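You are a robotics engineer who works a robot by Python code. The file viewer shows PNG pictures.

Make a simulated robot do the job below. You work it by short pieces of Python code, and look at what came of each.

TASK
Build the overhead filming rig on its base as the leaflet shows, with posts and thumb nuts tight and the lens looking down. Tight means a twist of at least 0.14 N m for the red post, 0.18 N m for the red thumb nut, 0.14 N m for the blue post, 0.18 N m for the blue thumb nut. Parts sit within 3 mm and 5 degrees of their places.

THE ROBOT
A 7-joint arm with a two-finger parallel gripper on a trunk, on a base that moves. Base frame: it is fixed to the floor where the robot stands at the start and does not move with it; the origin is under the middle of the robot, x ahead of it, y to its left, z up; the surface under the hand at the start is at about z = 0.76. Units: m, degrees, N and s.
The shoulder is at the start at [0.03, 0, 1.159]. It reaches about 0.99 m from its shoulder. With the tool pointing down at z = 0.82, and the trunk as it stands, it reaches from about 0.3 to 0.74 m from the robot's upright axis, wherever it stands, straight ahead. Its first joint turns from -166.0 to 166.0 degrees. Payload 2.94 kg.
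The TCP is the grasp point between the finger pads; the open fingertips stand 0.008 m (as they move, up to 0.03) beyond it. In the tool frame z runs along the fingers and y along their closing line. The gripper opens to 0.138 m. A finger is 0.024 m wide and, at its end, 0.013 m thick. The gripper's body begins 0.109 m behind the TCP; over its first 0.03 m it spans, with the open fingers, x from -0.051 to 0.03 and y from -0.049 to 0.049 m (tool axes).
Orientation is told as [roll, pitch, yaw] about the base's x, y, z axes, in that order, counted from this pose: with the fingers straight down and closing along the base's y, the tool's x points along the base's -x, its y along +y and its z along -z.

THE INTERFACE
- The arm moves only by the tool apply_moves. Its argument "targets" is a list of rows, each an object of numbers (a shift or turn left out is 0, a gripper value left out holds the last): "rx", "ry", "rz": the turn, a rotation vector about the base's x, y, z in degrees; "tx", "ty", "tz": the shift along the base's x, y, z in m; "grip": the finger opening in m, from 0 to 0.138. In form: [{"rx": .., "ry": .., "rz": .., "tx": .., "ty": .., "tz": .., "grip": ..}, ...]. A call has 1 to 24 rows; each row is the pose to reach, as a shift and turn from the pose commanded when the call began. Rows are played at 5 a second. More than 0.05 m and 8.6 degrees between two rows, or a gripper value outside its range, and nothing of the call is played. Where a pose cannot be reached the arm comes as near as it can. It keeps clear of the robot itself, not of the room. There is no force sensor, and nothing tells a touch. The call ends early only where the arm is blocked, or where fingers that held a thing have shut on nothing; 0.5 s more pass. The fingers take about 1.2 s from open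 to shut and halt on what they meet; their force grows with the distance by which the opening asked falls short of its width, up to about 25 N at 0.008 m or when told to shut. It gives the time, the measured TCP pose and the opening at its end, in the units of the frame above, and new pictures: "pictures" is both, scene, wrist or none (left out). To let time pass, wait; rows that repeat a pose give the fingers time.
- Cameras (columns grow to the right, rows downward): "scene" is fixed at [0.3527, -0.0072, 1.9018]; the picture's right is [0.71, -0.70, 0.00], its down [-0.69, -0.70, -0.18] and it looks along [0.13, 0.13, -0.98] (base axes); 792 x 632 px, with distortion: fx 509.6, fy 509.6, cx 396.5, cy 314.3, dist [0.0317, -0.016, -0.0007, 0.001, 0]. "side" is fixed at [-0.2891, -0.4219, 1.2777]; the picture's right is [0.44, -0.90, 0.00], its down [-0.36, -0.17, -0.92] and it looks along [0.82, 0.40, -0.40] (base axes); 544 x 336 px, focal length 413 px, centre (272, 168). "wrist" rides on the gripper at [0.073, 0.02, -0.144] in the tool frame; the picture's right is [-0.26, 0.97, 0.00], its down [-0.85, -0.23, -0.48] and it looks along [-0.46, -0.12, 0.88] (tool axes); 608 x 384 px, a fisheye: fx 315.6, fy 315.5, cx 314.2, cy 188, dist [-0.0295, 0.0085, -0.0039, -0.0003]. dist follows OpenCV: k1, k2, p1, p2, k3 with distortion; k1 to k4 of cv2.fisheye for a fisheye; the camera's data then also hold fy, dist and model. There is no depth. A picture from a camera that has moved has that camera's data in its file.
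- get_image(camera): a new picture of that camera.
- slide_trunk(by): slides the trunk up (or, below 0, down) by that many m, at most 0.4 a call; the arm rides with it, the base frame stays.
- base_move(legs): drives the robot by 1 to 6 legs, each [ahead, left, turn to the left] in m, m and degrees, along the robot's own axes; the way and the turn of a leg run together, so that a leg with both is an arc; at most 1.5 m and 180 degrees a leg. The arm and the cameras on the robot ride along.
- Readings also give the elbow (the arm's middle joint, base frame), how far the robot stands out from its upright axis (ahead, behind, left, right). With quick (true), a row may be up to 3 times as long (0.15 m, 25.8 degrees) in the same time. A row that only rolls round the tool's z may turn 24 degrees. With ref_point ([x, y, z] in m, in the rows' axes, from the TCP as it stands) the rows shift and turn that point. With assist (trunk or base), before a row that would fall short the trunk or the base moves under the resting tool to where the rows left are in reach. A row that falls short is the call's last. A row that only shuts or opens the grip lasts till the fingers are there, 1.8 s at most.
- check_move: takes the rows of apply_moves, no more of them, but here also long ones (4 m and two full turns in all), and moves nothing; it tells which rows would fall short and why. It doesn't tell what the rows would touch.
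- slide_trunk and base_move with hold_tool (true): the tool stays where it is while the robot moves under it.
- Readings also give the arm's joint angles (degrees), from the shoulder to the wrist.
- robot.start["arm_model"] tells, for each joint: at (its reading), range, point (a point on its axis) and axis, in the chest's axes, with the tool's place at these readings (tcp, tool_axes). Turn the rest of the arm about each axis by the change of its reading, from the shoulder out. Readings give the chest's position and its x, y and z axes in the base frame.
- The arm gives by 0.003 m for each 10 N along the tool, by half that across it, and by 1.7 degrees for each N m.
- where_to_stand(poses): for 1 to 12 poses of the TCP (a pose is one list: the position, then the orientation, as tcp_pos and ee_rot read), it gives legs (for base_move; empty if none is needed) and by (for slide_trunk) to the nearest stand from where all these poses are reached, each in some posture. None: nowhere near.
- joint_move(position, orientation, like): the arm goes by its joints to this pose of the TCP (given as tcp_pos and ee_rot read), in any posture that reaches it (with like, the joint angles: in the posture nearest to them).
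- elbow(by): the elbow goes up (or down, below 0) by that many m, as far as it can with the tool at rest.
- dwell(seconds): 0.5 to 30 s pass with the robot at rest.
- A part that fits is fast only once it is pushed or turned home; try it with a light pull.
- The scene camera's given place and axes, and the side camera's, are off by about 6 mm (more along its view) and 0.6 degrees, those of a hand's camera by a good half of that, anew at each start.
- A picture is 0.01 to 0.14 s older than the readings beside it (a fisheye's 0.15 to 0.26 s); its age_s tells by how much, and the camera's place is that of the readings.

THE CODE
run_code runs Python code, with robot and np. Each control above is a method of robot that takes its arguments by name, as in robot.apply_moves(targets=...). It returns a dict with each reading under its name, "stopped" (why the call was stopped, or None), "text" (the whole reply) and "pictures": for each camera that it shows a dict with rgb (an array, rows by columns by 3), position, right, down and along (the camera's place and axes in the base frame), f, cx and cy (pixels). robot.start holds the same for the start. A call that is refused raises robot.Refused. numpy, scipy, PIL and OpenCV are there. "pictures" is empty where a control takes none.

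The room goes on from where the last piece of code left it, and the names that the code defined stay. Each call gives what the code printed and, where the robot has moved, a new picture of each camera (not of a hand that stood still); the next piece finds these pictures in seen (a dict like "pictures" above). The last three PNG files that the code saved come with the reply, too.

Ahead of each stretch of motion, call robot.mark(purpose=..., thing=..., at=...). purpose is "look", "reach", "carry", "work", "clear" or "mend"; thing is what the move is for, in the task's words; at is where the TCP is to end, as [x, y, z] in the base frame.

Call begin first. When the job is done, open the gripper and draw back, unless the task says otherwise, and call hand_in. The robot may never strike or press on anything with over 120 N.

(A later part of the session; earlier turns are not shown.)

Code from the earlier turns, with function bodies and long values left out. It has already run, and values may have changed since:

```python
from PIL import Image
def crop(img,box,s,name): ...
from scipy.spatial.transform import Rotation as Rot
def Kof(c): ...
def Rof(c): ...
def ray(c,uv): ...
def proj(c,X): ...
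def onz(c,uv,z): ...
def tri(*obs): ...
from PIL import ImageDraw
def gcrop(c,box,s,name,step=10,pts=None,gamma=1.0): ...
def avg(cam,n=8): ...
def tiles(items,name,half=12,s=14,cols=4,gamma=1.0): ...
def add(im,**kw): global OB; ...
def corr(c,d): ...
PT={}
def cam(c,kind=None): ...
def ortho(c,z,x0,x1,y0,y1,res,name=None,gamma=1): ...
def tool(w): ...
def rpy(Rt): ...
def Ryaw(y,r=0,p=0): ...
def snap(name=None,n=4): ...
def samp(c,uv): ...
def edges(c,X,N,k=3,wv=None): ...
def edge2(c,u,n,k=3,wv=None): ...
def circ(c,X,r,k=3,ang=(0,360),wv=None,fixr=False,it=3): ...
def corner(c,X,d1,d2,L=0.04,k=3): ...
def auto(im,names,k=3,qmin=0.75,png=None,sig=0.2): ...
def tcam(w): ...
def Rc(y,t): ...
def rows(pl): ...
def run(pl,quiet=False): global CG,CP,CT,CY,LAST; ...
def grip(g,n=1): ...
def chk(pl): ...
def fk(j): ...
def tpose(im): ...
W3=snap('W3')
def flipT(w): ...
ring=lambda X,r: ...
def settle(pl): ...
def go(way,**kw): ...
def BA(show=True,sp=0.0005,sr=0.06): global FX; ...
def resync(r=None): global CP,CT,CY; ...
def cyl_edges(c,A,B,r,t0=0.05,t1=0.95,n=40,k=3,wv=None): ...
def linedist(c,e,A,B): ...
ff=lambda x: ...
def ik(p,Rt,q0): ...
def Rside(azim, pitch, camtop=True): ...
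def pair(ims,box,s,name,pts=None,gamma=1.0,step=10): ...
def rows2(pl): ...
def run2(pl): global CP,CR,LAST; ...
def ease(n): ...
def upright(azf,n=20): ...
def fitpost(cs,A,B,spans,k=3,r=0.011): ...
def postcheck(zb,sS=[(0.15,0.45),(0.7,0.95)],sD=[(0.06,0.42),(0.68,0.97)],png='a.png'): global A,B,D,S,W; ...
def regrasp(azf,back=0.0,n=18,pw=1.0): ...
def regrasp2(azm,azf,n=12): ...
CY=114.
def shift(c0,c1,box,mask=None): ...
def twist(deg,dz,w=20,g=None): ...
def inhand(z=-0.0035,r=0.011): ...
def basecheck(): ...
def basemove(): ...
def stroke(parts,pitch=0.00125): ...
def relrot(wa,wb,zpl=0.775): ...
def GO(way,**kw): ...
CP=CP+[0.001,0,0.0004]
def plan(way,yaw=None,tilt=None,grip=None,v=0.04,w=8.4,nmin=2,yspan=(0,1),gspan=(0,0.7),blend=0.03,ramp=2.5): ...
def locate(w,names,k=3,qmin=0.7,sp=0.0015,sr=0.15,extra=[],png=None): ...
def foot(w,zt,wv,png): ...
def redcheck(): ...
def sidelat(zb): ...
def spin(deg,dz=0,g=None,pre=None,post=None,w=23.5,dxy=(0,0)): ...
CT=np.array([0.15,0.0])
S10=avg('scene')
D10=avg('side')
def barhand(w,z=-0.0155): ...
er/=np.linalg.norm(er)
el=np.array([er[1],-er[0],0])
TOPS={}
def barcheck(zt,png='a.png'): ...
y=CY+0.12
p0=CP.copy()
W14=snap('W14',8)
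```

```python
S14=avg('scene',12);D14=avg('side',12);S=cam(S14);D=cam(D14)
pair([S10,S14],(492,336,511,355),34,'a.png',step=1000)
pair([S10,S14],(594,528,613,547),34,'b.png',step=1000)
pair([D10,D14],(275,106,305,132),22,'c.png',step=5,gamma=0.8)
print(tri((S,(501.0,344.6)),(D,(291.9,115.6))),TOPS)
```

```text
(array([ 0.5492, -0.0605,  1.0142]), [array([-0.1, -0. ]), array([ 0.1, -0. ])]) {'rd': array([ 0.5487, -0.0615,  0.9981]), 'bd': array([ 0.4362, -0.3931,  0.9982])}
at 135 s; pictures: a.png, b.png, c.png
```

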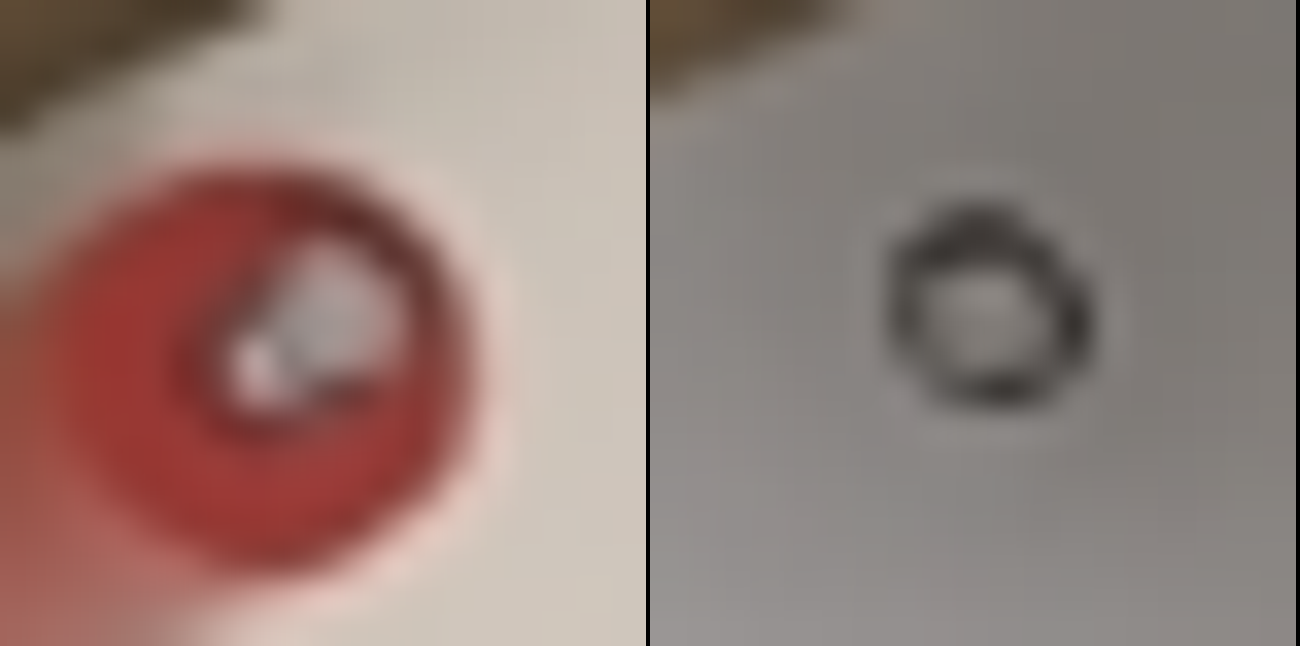

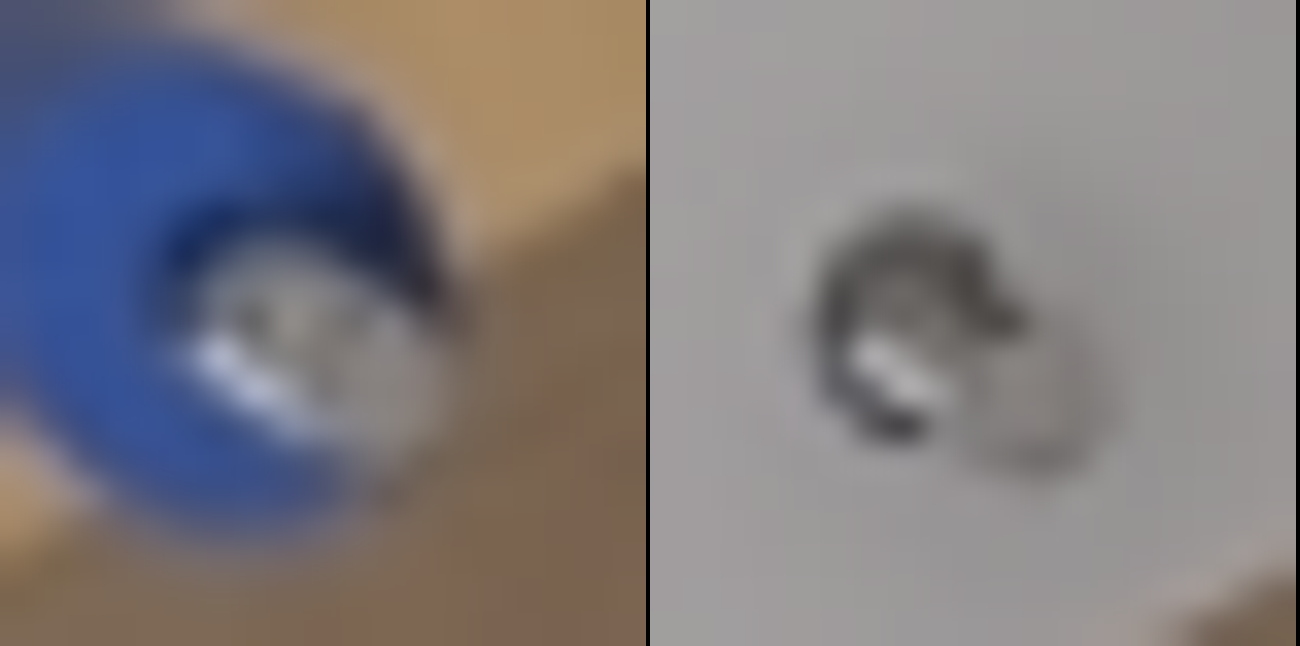

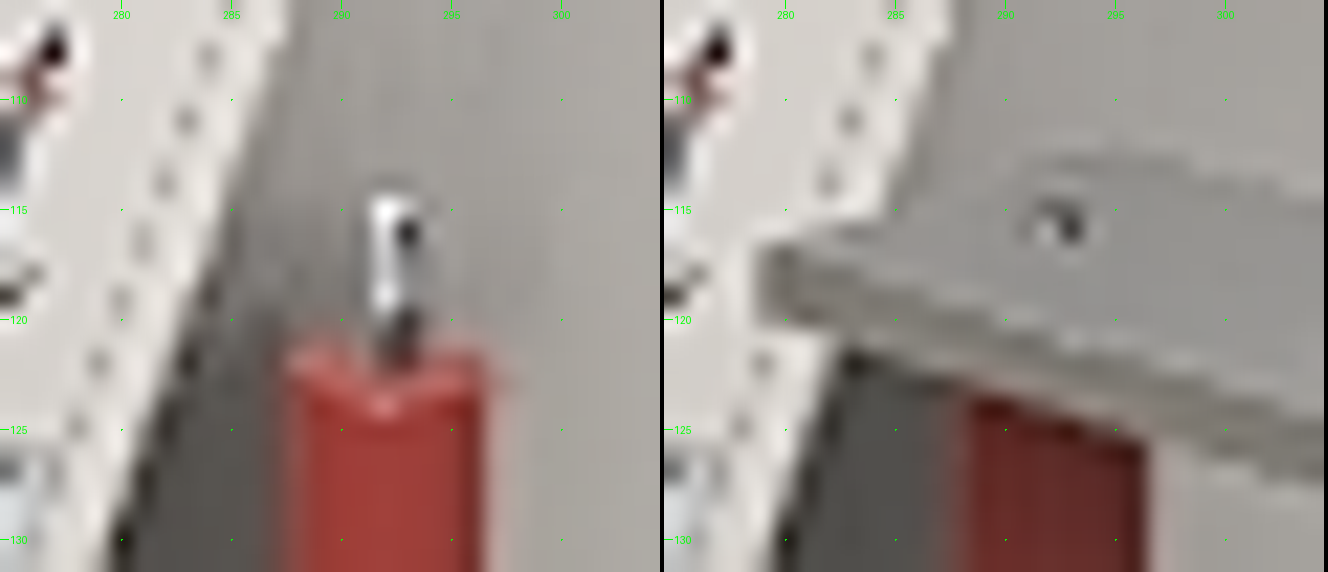

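```python
robot.mark(purpose='mend',thing='crossbar',at=list(CP+[0,0,-0.005]))
p0=CP-el*0.0004-er*0.0003
run([(CP,CY,CT,0.0),(p0+[0,0,0.001],CY,CT,0.0),(p0+[0,0,0.002],CY,CT,0.0),(p0+[0,0,0.0018],CY,CT,0.0)])
def ends(zr,zb):
    S=cam(avg('scene',6));D=cam(avg('side',6));T=[];T2=[]
    for n,sg,zt in(('rd',1,zr),('bd',-1,zb)):
        X=np.array([TOPS[n][0],TOPS[n][1],zt])
        for it in range(2):
            xs=X-sg*er*np.linspace(-0.01,0.03,20)[:,None]-el*0.028
            e=edges(D,xs,np.tile(-el,(20,1)),1.6,(-.58,-.58,-.58));d=ray(D,e);s=((xs[0]-D['position'])@el)/(d@el);Q=D['position']+s[:,None]*d
            X[2]=np.median(Q[:,2])
        f=circ(S,X,0.005,k=1.5,wv=(.58,.58,.58));o=[f['X']-X];cs=[]
        for s2 in(-1,1):
            C=X+sg*er*0.0175+s2*el*0.028;k=corner(S,C,-sg*er,-s2*el,k=2);o.append(k['X']-C);cs.append(C)
        print(n,'z %.4f'%X[2],[(round(v@er*1000,1).item(),round(v@el*1000,1).item()) for v in o])
        pts=np.vstack([ring(X,0.0044),cs,np.array(cs)-[0,0,0.006]]);T.append((S,proj(S,X),proj(S,pts[:-2])));T2.append((D,proj(D,X),proj(D,pts)))
    tiles(T+T2,'a.png',half=20,s=12,cols=2)
ends(1.015,1.005)
```

```text
t 137.1 cmd [ 0.4938 -0.2256  1.0209] -108.5 err cam [-1.4 -0.8 -0.8] [ 0.15 -0.04  0.13] read [ 0.7  0.2 -2.2] [0.0, 0.2, -108.3] open 0.0556 j [14.6, 39.8, -41.5, 87.3, 28.4, 63.8, 46.1] trunk 0.075
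rd z 1.0138 [(0.5, 1.0), (0.0, 1.6), (0.0, 1.2)]
bd z 1.0070 [(0.2, -1.0), (0.9, -0.5), (0.9, -1.0)]
at 137 s; pictures: scene, wrist, side, a.png
```

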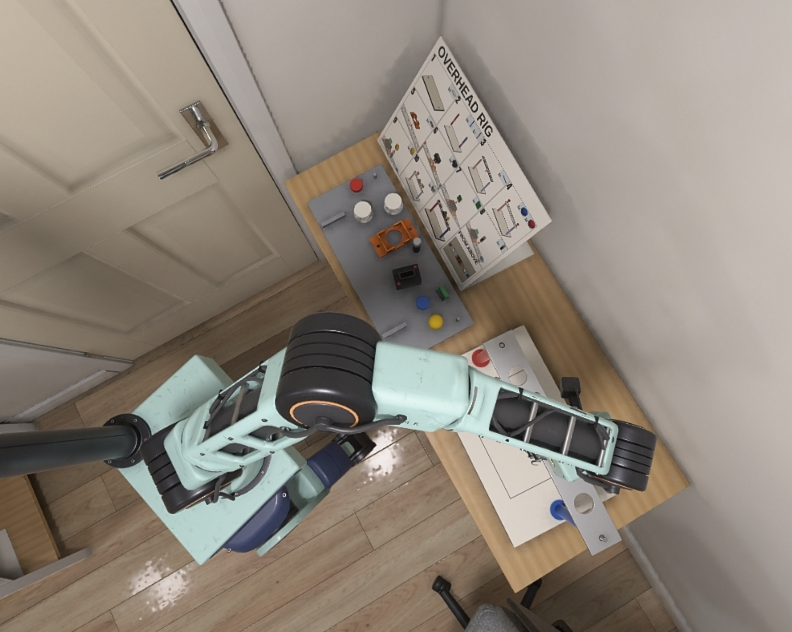

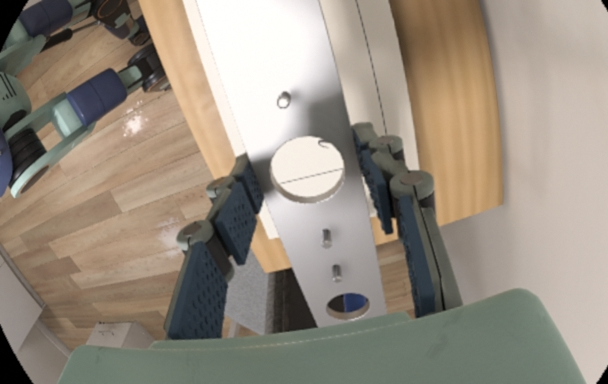

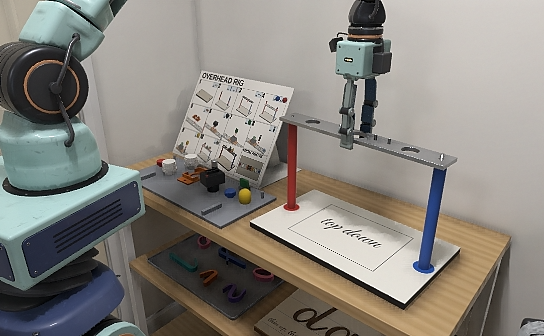

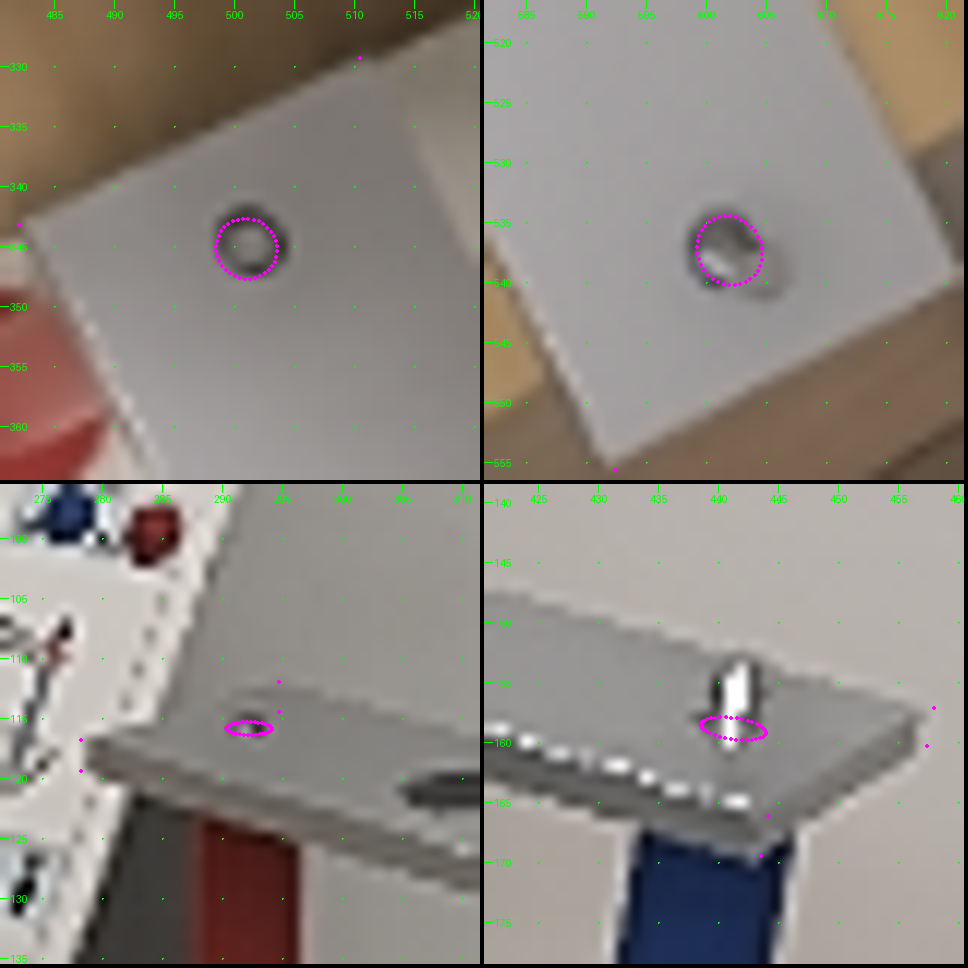

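```python
p0=CP.copy();y=CY
run([(p0+[0,0,0.0015*t]-el*0.0005*t-er*0.0002*t,y+1.0*t,CT,0.0) for t in(0.4,0.8,1,1)])
ends(1.015,1.008);barhand(avg('wrist',3),z=-0.0095)
```

```text
t 138.0 cmd [ 0.4933 -0.2257  1.0224] -107.5 err cam [ 0.7 -2.  -0.4] [ 0.28 -0.12 -0.29] read [ 0.5 -0.2 -1.7] [0.0, 0.2, -107.7] open 0.0556 j [14.7, 39.6, -41.4, 87.2, 28.2, 64.0, 45.6] trunk 0.075
rd z 1.0148 [(-0.2, -0.9), (-1.0, -1.0), (-0.7, -1.2)]
bd z 1.0093 [(-1.2, 1.1), (0.2, 0.9), (0.4, 0.6)]
hC [-0.43 -0.11 -9.5 ] 20.72 lB [115.17  -0.97  -9.5 ] 15.96 edges [(np.float64(-27.83), np.float64(-0.63)), (np.float64(27.74), np.float64(-0.48))] uv [305.9  169.72] [347.72 306.65]
at 138 s; pictures: scene, wrist, side, a.png
```

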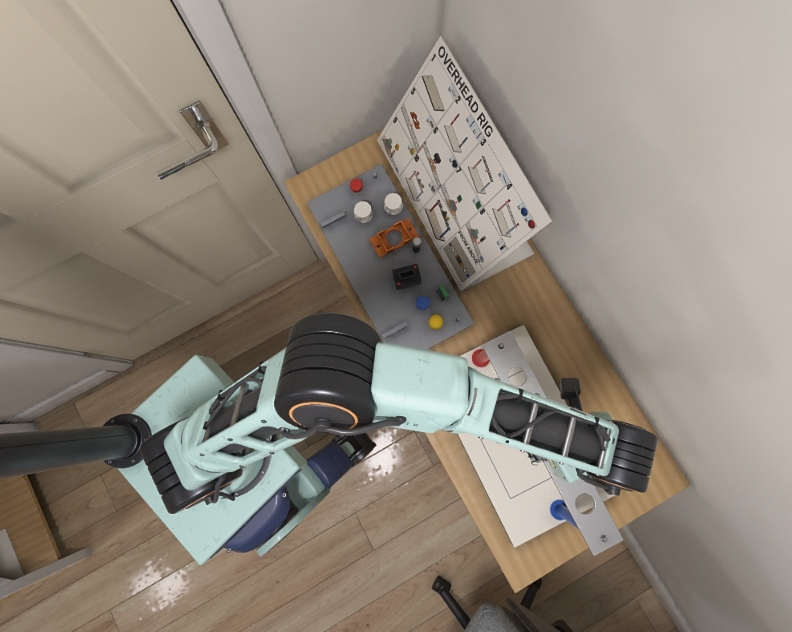

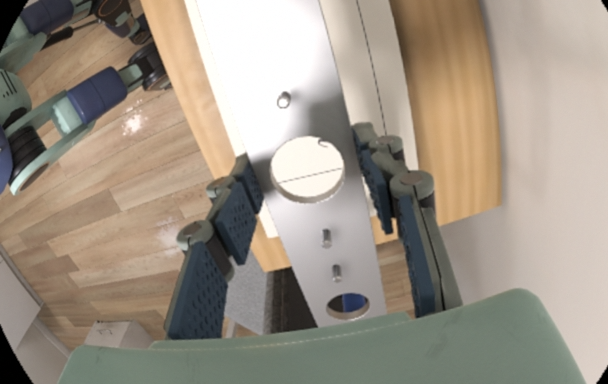

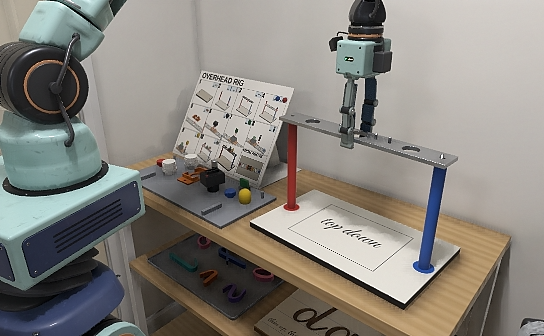

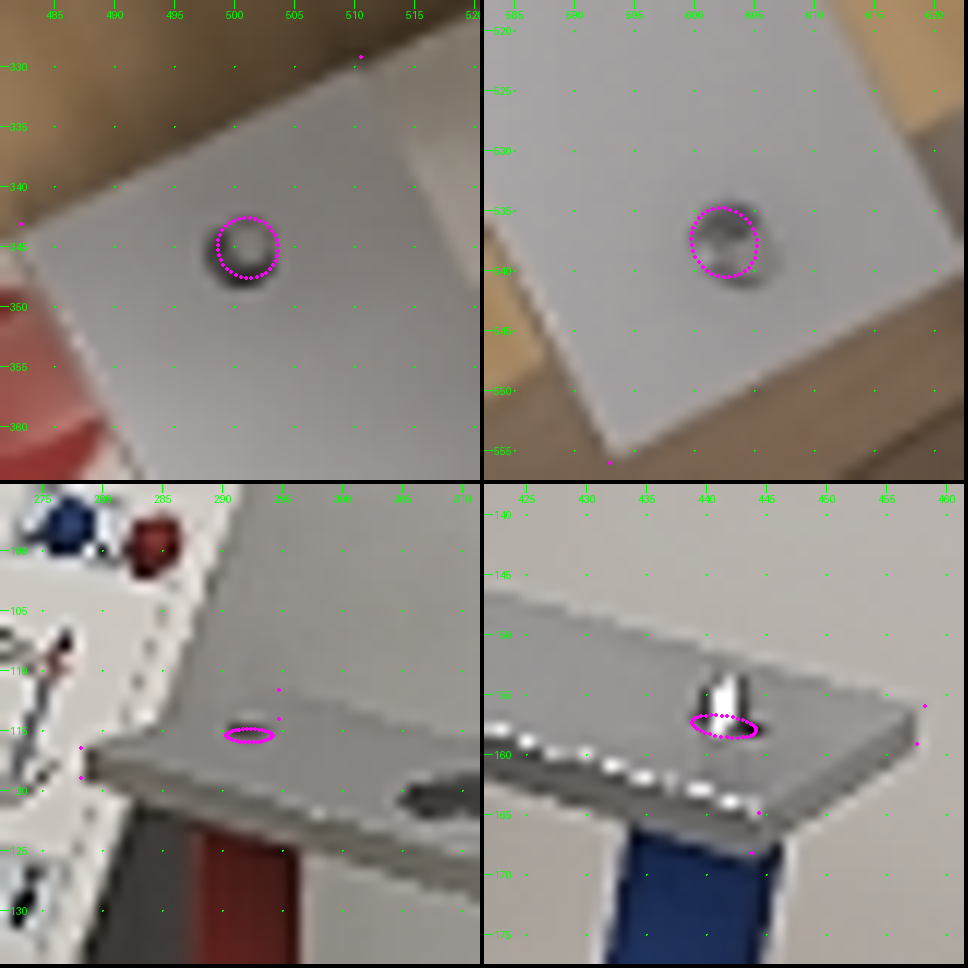

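```python
p0=CP.copy()+er*0.0002;y=CY
run([(p0+[0,0,d],y-a,CT,0.0) for a,d in((0.35,0),(0.5,-0.0005),(0.56,-0.002),(0.62,-0.0035),(0.65,-0.0045))])
ends(1.012,1.005)
```

```text
t 139.4 cmd [ 0.4933 -0.2255  1.0179] -108.2 err cam [-0.2 -1.6  1.5] [ 0.1  -0.12  0.1 ] read [ 0.9  1.1 -0.2] [0.0, 0.2, -108.1] open 0.0556 j [14.7, 39.7, -41.3, 87.5, 28.4, 63.6, 45.7] trunk 0.075
rd z 1.0127 [(0.4, -0.4), (-0.0, -1.7), (0.0, -0.9)]
bd z 1.0067 [(0.3, -0.9), (0.9, -0.5), (0.9, -0.9)]
at 139 s; pictures: scene, wrist, side, a.png
```

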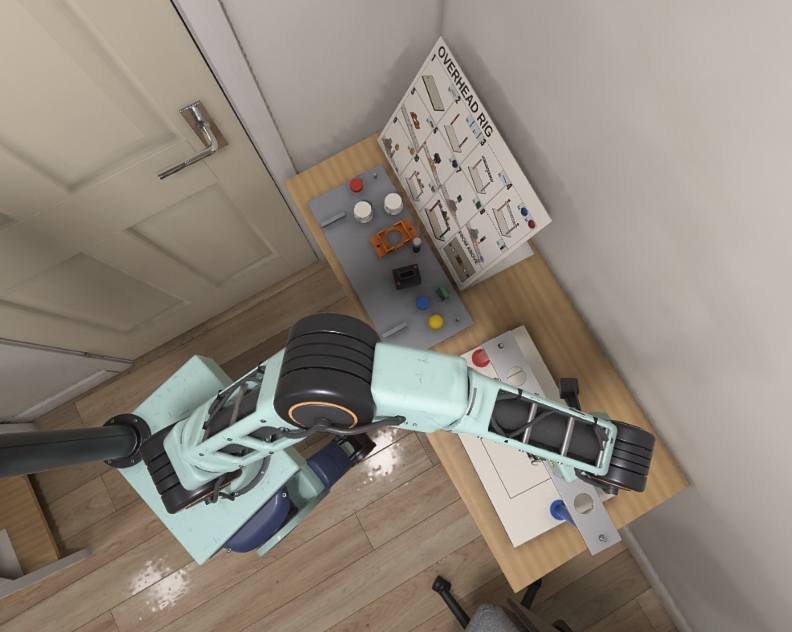

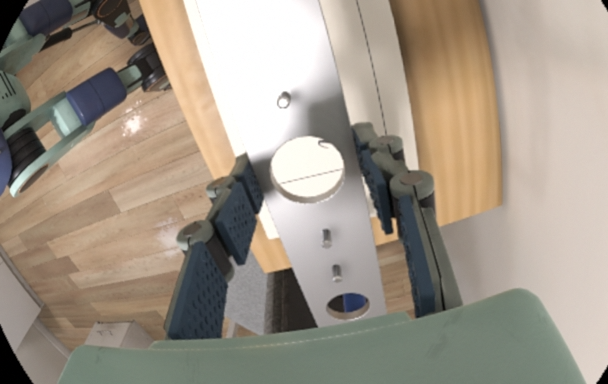

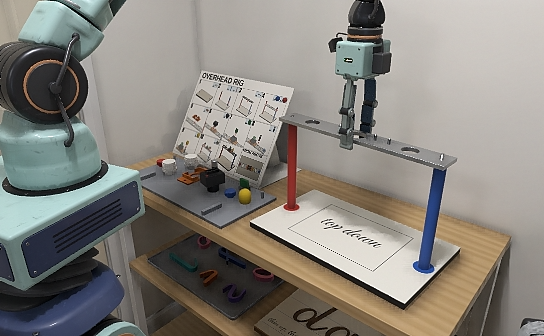

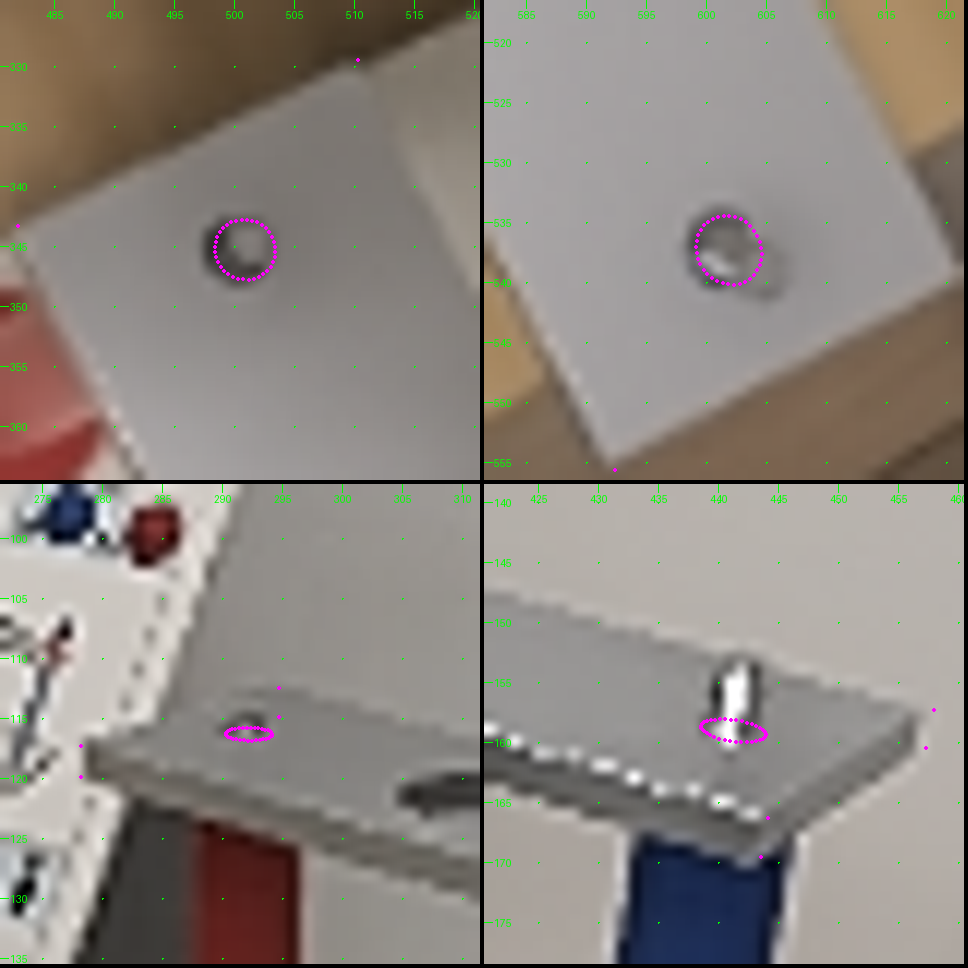

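```python
p0=CP.copy()
run([(p0+[0,0,d]+el*l-er*l*0.4,CY,CT,0.0) for l,d in((0.0002,0.0025),(0.0006,0.004),(0.0008,0.0044),(0.0008,0.0043))])
ends(1.014,1.008)
```

```text
t 140.3 cmd [ 0.494  -0.226   1.0222] -108.2 err cam [-0.4 -0.9 -0.9] [ 0.36  0.02 -0.26] read [ 0.5  0.3 -2.8] [0.0, 0.4, -108.2] open 0.0556 j [14.8, 39.8, -41.4, 87.0, 28.3, 64.1, 46.1] trunk 0.075
rd z 1.0152 [(0.1, 0.8), (-0.7, 0.8), (-0.7, 1.5)]
bd z 1.0080 [(-0.6, -0.9), (0.3, -0.5), (0.3, -0.7)]
at 140 s; pictures: scene, wrist, side, a.png
```

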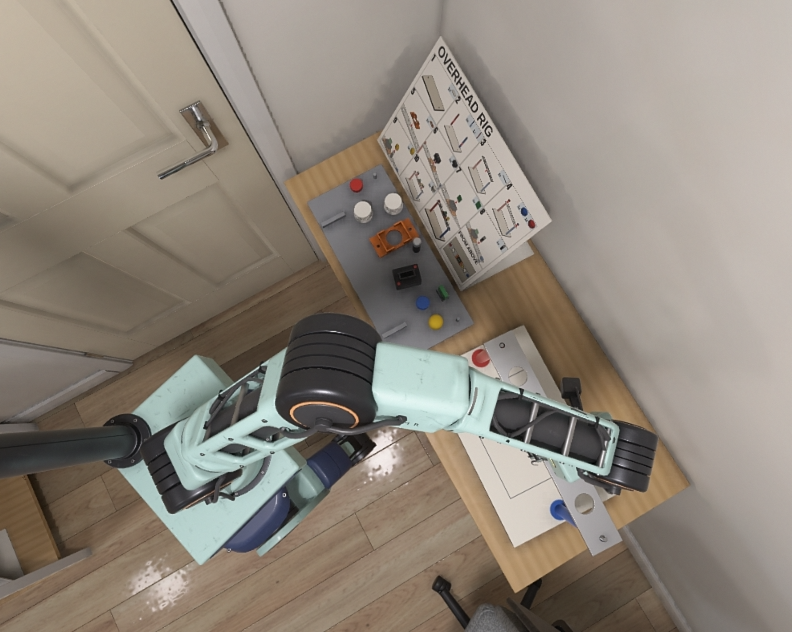

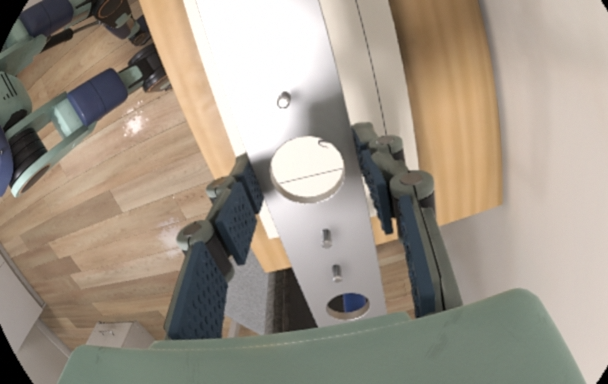

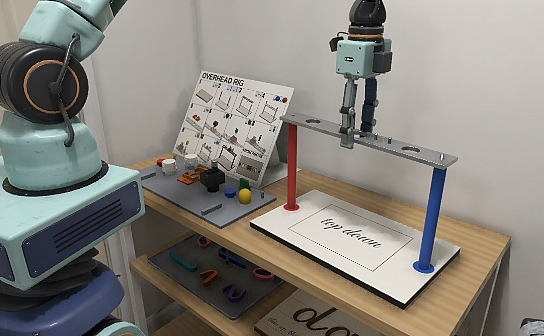

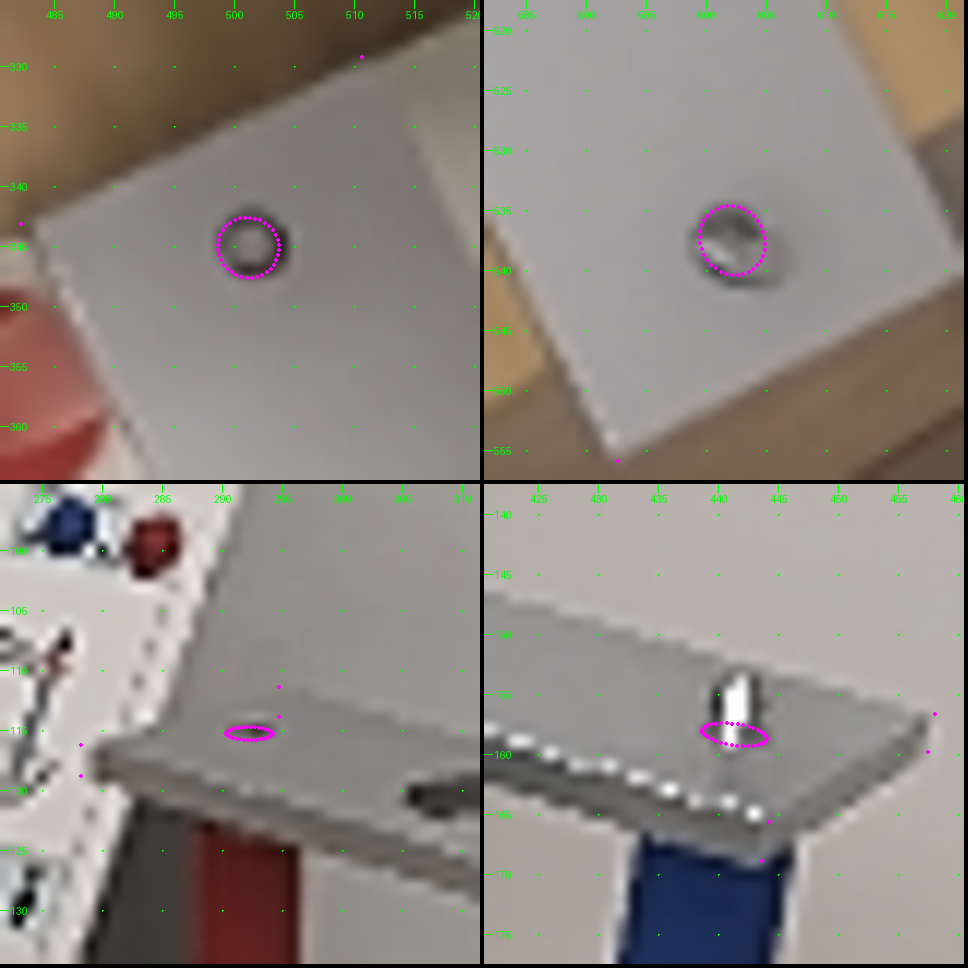

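```python
p0=CP.copy()
run([(p0+[0,0,d]-el*l+er*l*0.3,CY,CT,0.0) for l,d in((0.00025,-0.0007),(0.00035,-0.0015),(0.00042,-0.002),(0.00048,-0.0026),(0.0005,-0.0032))])
ends(1.013,1.006)
```

```text
t 141.6 cmd [ 0.4936 -0.2257  1.019 ] -108.2 err cam [ 0.5 -0.9 -0.8] [ 0.01  0.02 -0.17] read [-0.7  0.1 -1.7] [0.0, -0.1, -108.3] open 0.0556 j [14.6, 39.9, -41.4, 87.5, 28.3, 63.4, 46.2] trunk 0.075
rd z 1.0121 [(0.1, 0.9), (-0.5, -0.3), (-0.5, 0.3)]
bd z 1.0066 [(0.0, -1.1), (0.5, -0.7), (0.4, -1.0)]
at 142 s; pictures: scene, wrist, side, a.png
```

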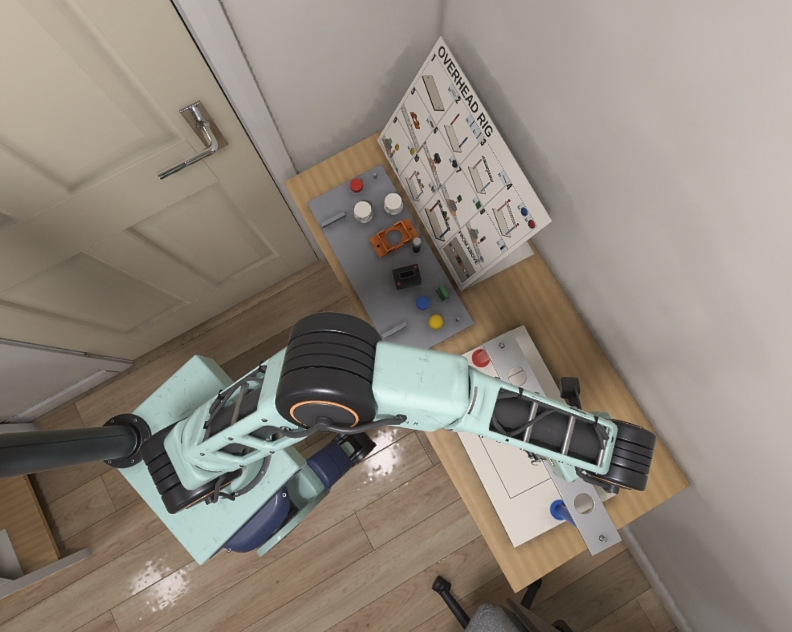

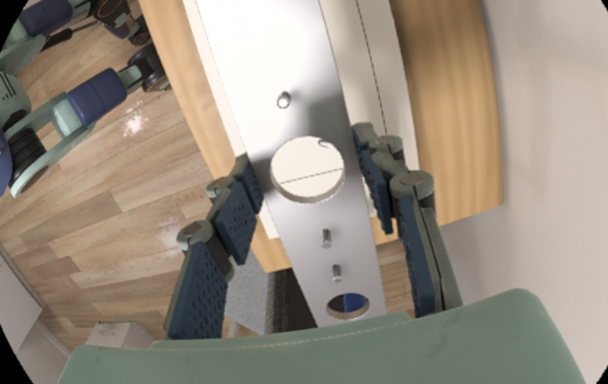

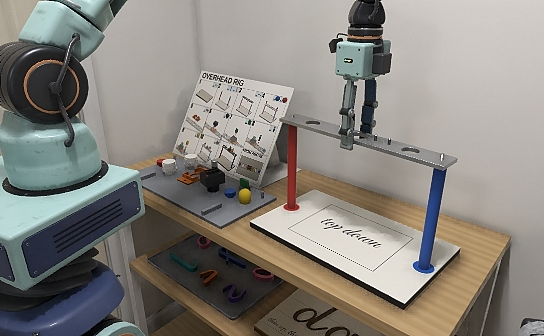

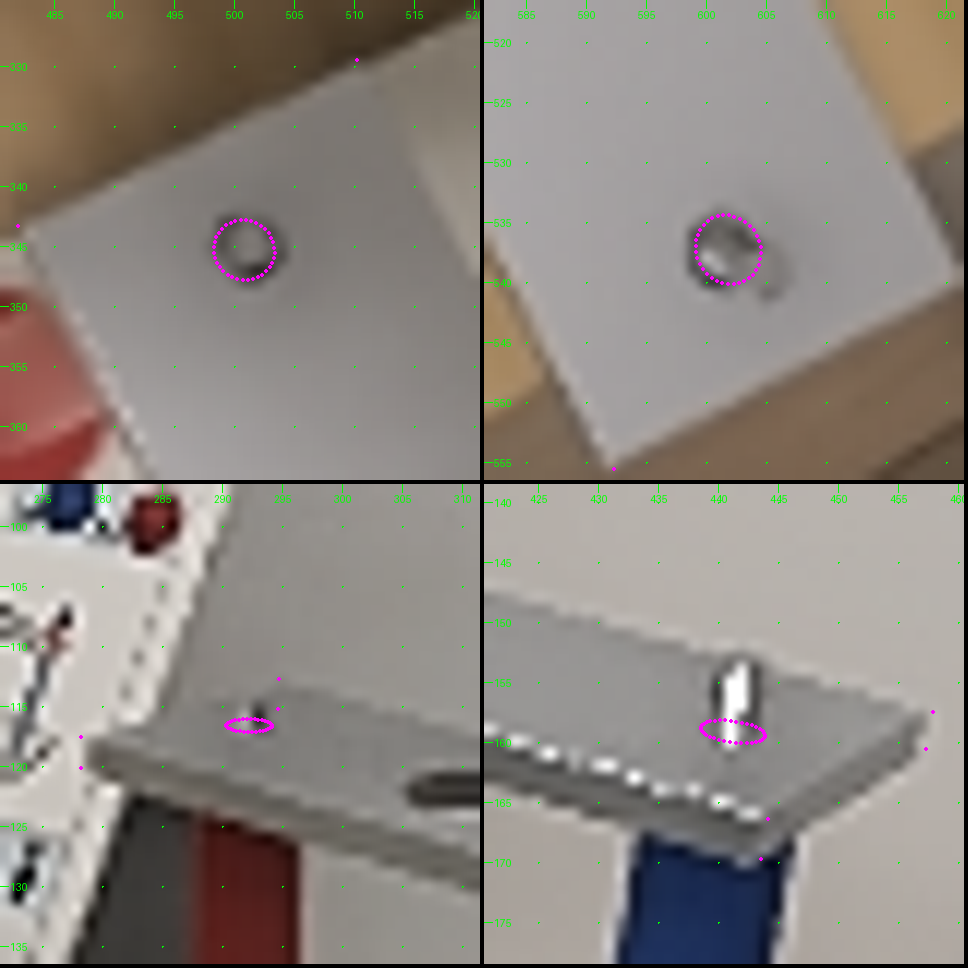

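```python
p0=CP.copy()
run([(p0+[0,0,d],CY,CT,0.0) for d in(-0.0015,-0.0035,-0.005,-0.0058)])
ends(1.008,1.006)
```

```text
t 142.6 cmd [ 0.4936 -0.2257  1.0132] -108.2 err cam [-0.2 -1.8  3.4] [-0.18 -0.13 -0.22] read [ 0.8 -1.7  1.3] [0.1, -0.1, -108.4] open 0.0556 j [14.7, 40.0, -41.3, 87.7, 28.5, 63.0, 46.0] trunk 0.075
rd z 1.0064 [(-0.5, 0.2), (-1.0, -0.9), (-1.0, 0.3)]
bd z 1.0060 [(-1.1, -0.7), (-0.3, -0.7), (-0.5, -0.9)]
at 143 s; pictures: scene, wrist, side, a.png
```

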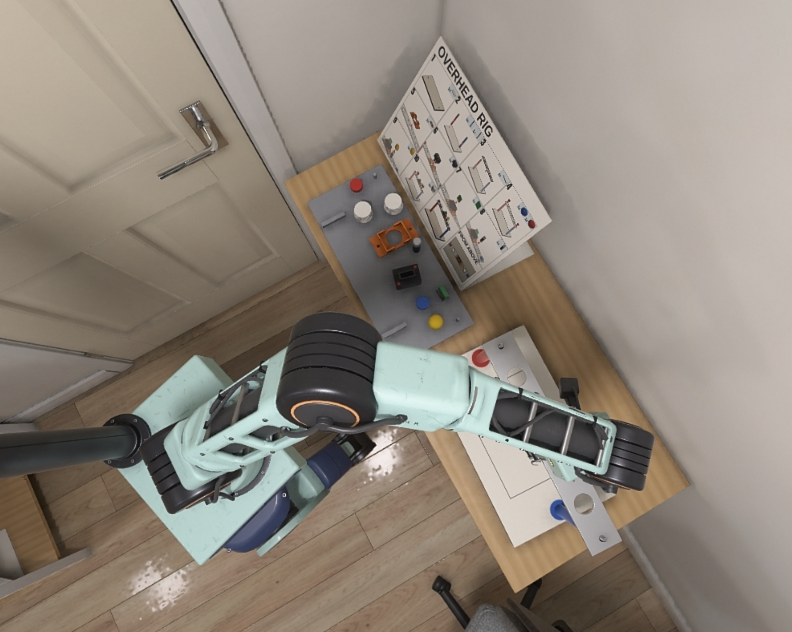

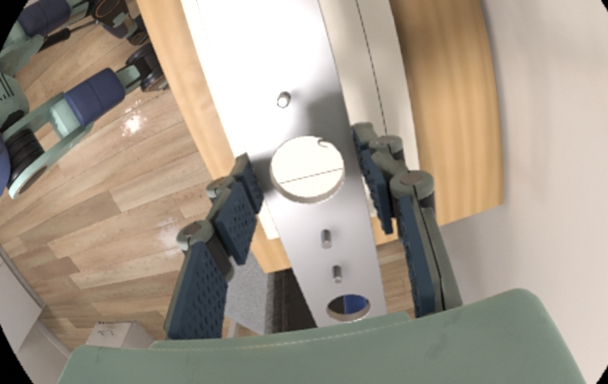

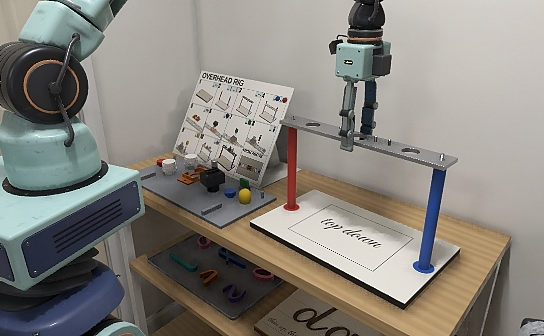

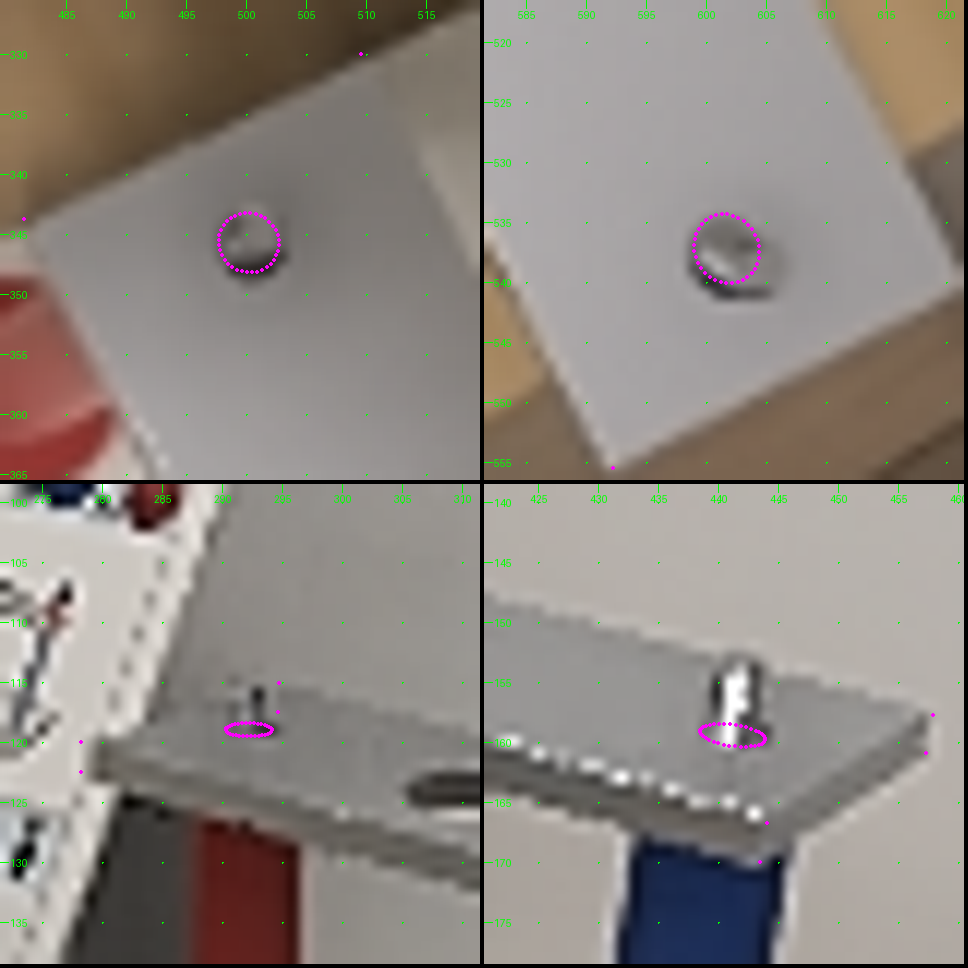

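```python
robot.mark(purpose='clear',thing='crossbar',at=list(CP+[0,0,0.06]))
run([(CP+[0,0,0.002],CY,CT,0.0),(CP+[0,0,0.002],CY,CT,0.076)])
W15=snap('W15',8);H=flipT(W15);ends(1.006,1.006)
for z in(-0.008,-0.0095,-0.011):
    f=circ(H,[0,0,z],0.02,k=2,ang=(70,260),fixr=False,wv=(-.58,-.58,-.58));print(z,f['X'],f['r'])
def hproj(X): return proj(H,X)
z=-0.0095;f=circ(H,[0,0,z],0.0203,k=2,ang=(70,260),fixr=True,wv=(-.58,-.58,-.58));X=f['X']
gcrop(W15,(262,128,352,210),12,'b.png',pts=hproj(np.vstack([ring(X,0.02),ring(X-[0,0,0.006],0.02)[[-6,-4,-2,0,2,4]],ring(X-[0,0,0.008],0.02)[[-5,-3,-1,1,3]]])))
S15=avg('scene');D15=avg('side')
```

```text
t 143.3 cmd [ 0.4936 -0.2257  1.0152] -108.2 err cam [-0.2 -1.8  1.2] [-0.2  -0.11 -0.23] read [ 0.6 -1.6 -0.9] [0.1, -0.1, -108.4] open 0.0757 j [14.6, 40.0, -41.3, 87.8, 28.4, 62.9, 46.0] trunk 0.075
tool [ 0.4933 -0.2275  1.0164] [   0.17   -0.16 -108.38]
rd z 1.0065 [(-0.8, -0.0), (-1.1, -0.8), (-1.1, 0.3)]
bd z 1.0060 [(-1.1, -0.9), (-0.5, -0.7), (-0.6, -0.8)]
-0.008 [ 0.0002  0.0007 -0.008 ] 0.019629418165261394
-0.0095 [ 0.0009  0.0005 -0.0095] 0.019834467273639654
-0.011 [ 0.0015  0.0003 -0.011 ] 0.0200138782827855
at 143 s; pictures: scene, wrist, side, a.png, b.png
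```

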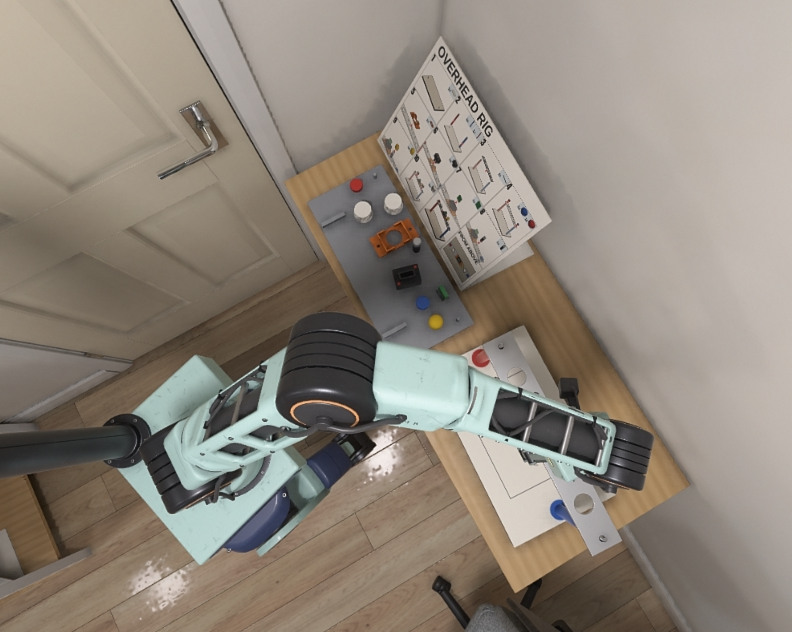

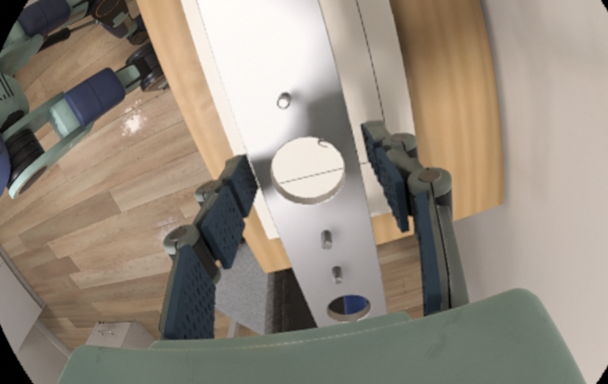

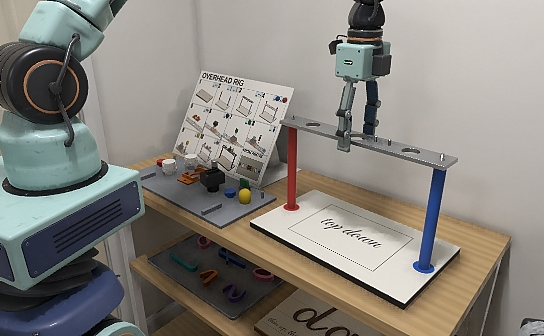

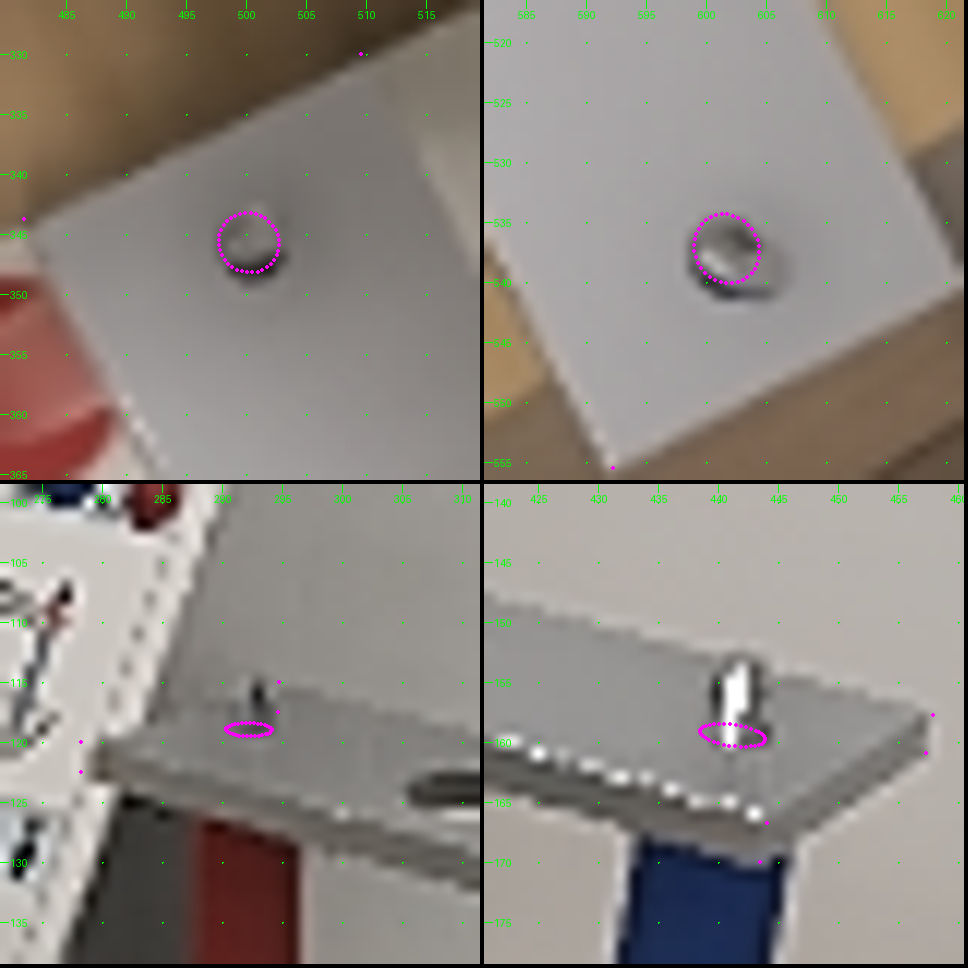

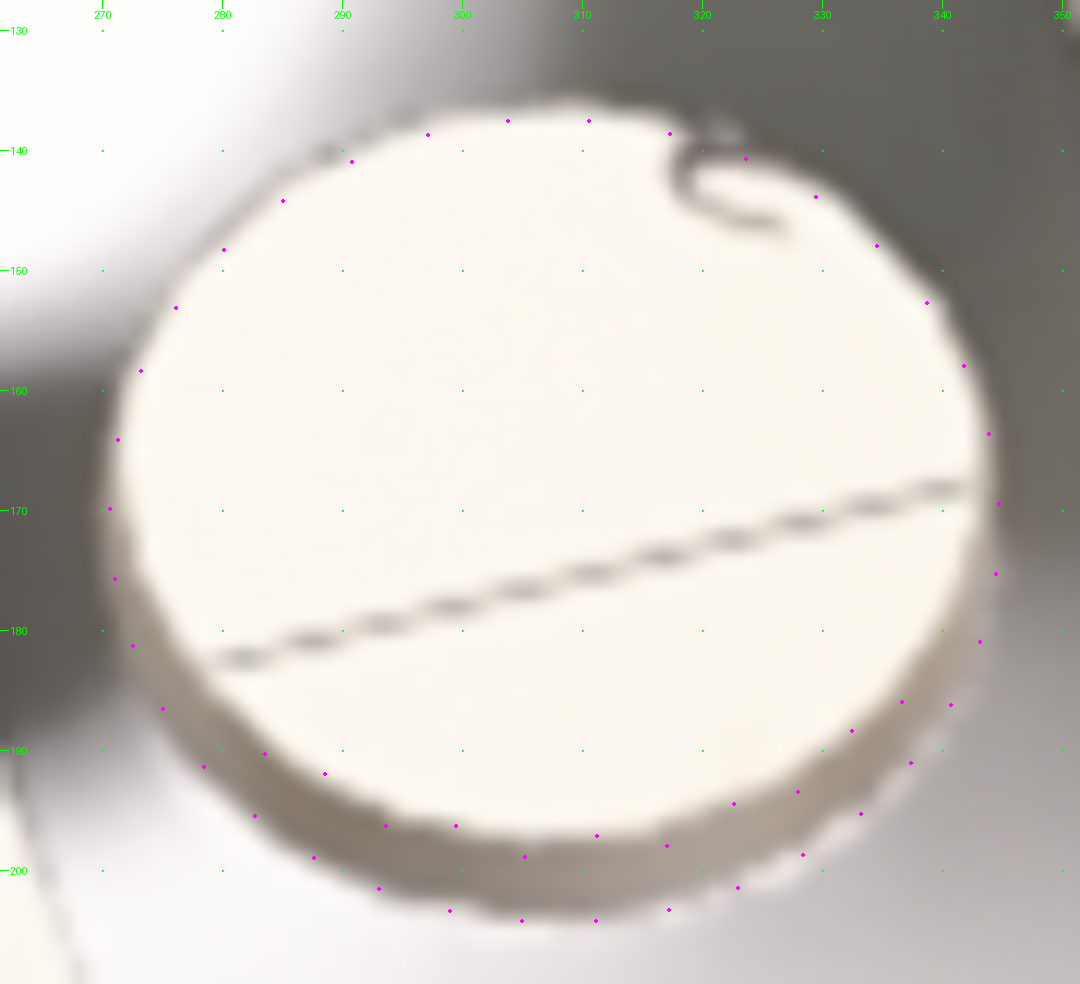

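```python
auto('W10',['crF'])
BA(['bn','rn','k1','k2','mic','L1','L2','crN','crF','rd','bd'])
def omap(c,z,box,res,name,marks=[],gamma=0.8,step=0.02):
    x0,x1,y0,y1=box;im=Image.fromarray(ortho(c,z,x0,x1,y0,y1,res,gamma=gamma));d=ImageDraw.Draw(im)
    P_=lambda x,y:((y1-y)/res,(x1-x)/res)
    for x in np.arange(np.ceil(x0/step)*step,x1,step):
        d.text((2,P_(x,0)[1]-5),'%.2f'%x,fill=(0,255,0))
        for y in np.arange(np.ceil(y0/step)*step,y1,step):
            u,v=P_(x,y);d.ellipse([u-1,v-1,u+1,v+1],fill=(0,255,0));d.text((u-10,2),'%.2f'%y,fill=(0,255,0))
    for m in marks: d.line([P_(*q[:2]) for q in list(m)+[m[0]]],fill=(255,0,255))
    if name: im.save(name)
    return im
def fingers(X,yaw,op,th=0.014):
    R_=Rot.from_euler('z',yaw,degrees=True).as_matrix()
    return [np.array(X)+np.array([[-.012,s*op/2,0],[.012,s*op/2,0],[.012,s*(op/2+th),0],[-.012,s*(op/2+th),0]])@R_.T for s in(-1,1)]
omap(cam(S15),0.795,(0.46,0.72,0.0,0.47),0.00035,'a.png',marks=fingers(PT['bn'],-80,0.042)+fingers(PT['rn'],-20,0.045))
gcrop(D15,(150,150,260,210),13,'b.png',gamma=0.7)
gcrop(W3,(325,90,400,245),7,'c.png',gamma=0.7)
```

```text
cost 56.9 504
wrist [3.54 3.   2.62] [-0.08  0.24  0.14] sd [0.2 0.5 1.1] [0.06 0.05 0.04]
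 dp W4 [-0.12 -0.02  0.01] [-0.    0.01 -0.  ]
 dp W6 [-0.33 -0.58 -0.43] [-0.07  0.04  0.03]
 dp W8 [-0.12 -0.1  -0.21] [-0.03  0.01  0.  ]
 dp W9 [ 0.01 -0.2   0.5 ] [ 0.01 -0.07 -0.17]
 dp W10 [-0.19 -0.11 -0.24] [-0.    0.02  0.02]
L1 [0.5976 0.3595 0.8114] [0.4 0.5 1.2]
L2 [0.6601 0.3249 0.8114] [0.4 0.5 1.2]
bd [ 0.4378 -0.3923  0.7787] [0.4 0.5 1.2]
bn [0.5457 0.1154 0.7885] [0.4 0.4 1.3]
crF [0.6495 0.2596 0.7765] [0.5 0.4 1.2]
crN [0.5688 0.2821 0.7764] [0.4 0.4 1.2]
k1 [0.532  0.1772 0.8258] [0.3 0.3 1.2]
k2 [0.584  0.1788 0.8259] [0.3 0.3 1.2]
mic [0.6272 0.2165 0.8272] [0.4 0.4 1.2]
rd [ 0.5498 -0.0614  0.7787] [0.4 0.3 1.2]
rn [0.6339 0.4212 0.7884] [0.5 0.6 1.3]
at 143 s; pictures: a.png, b.png, c.png
```

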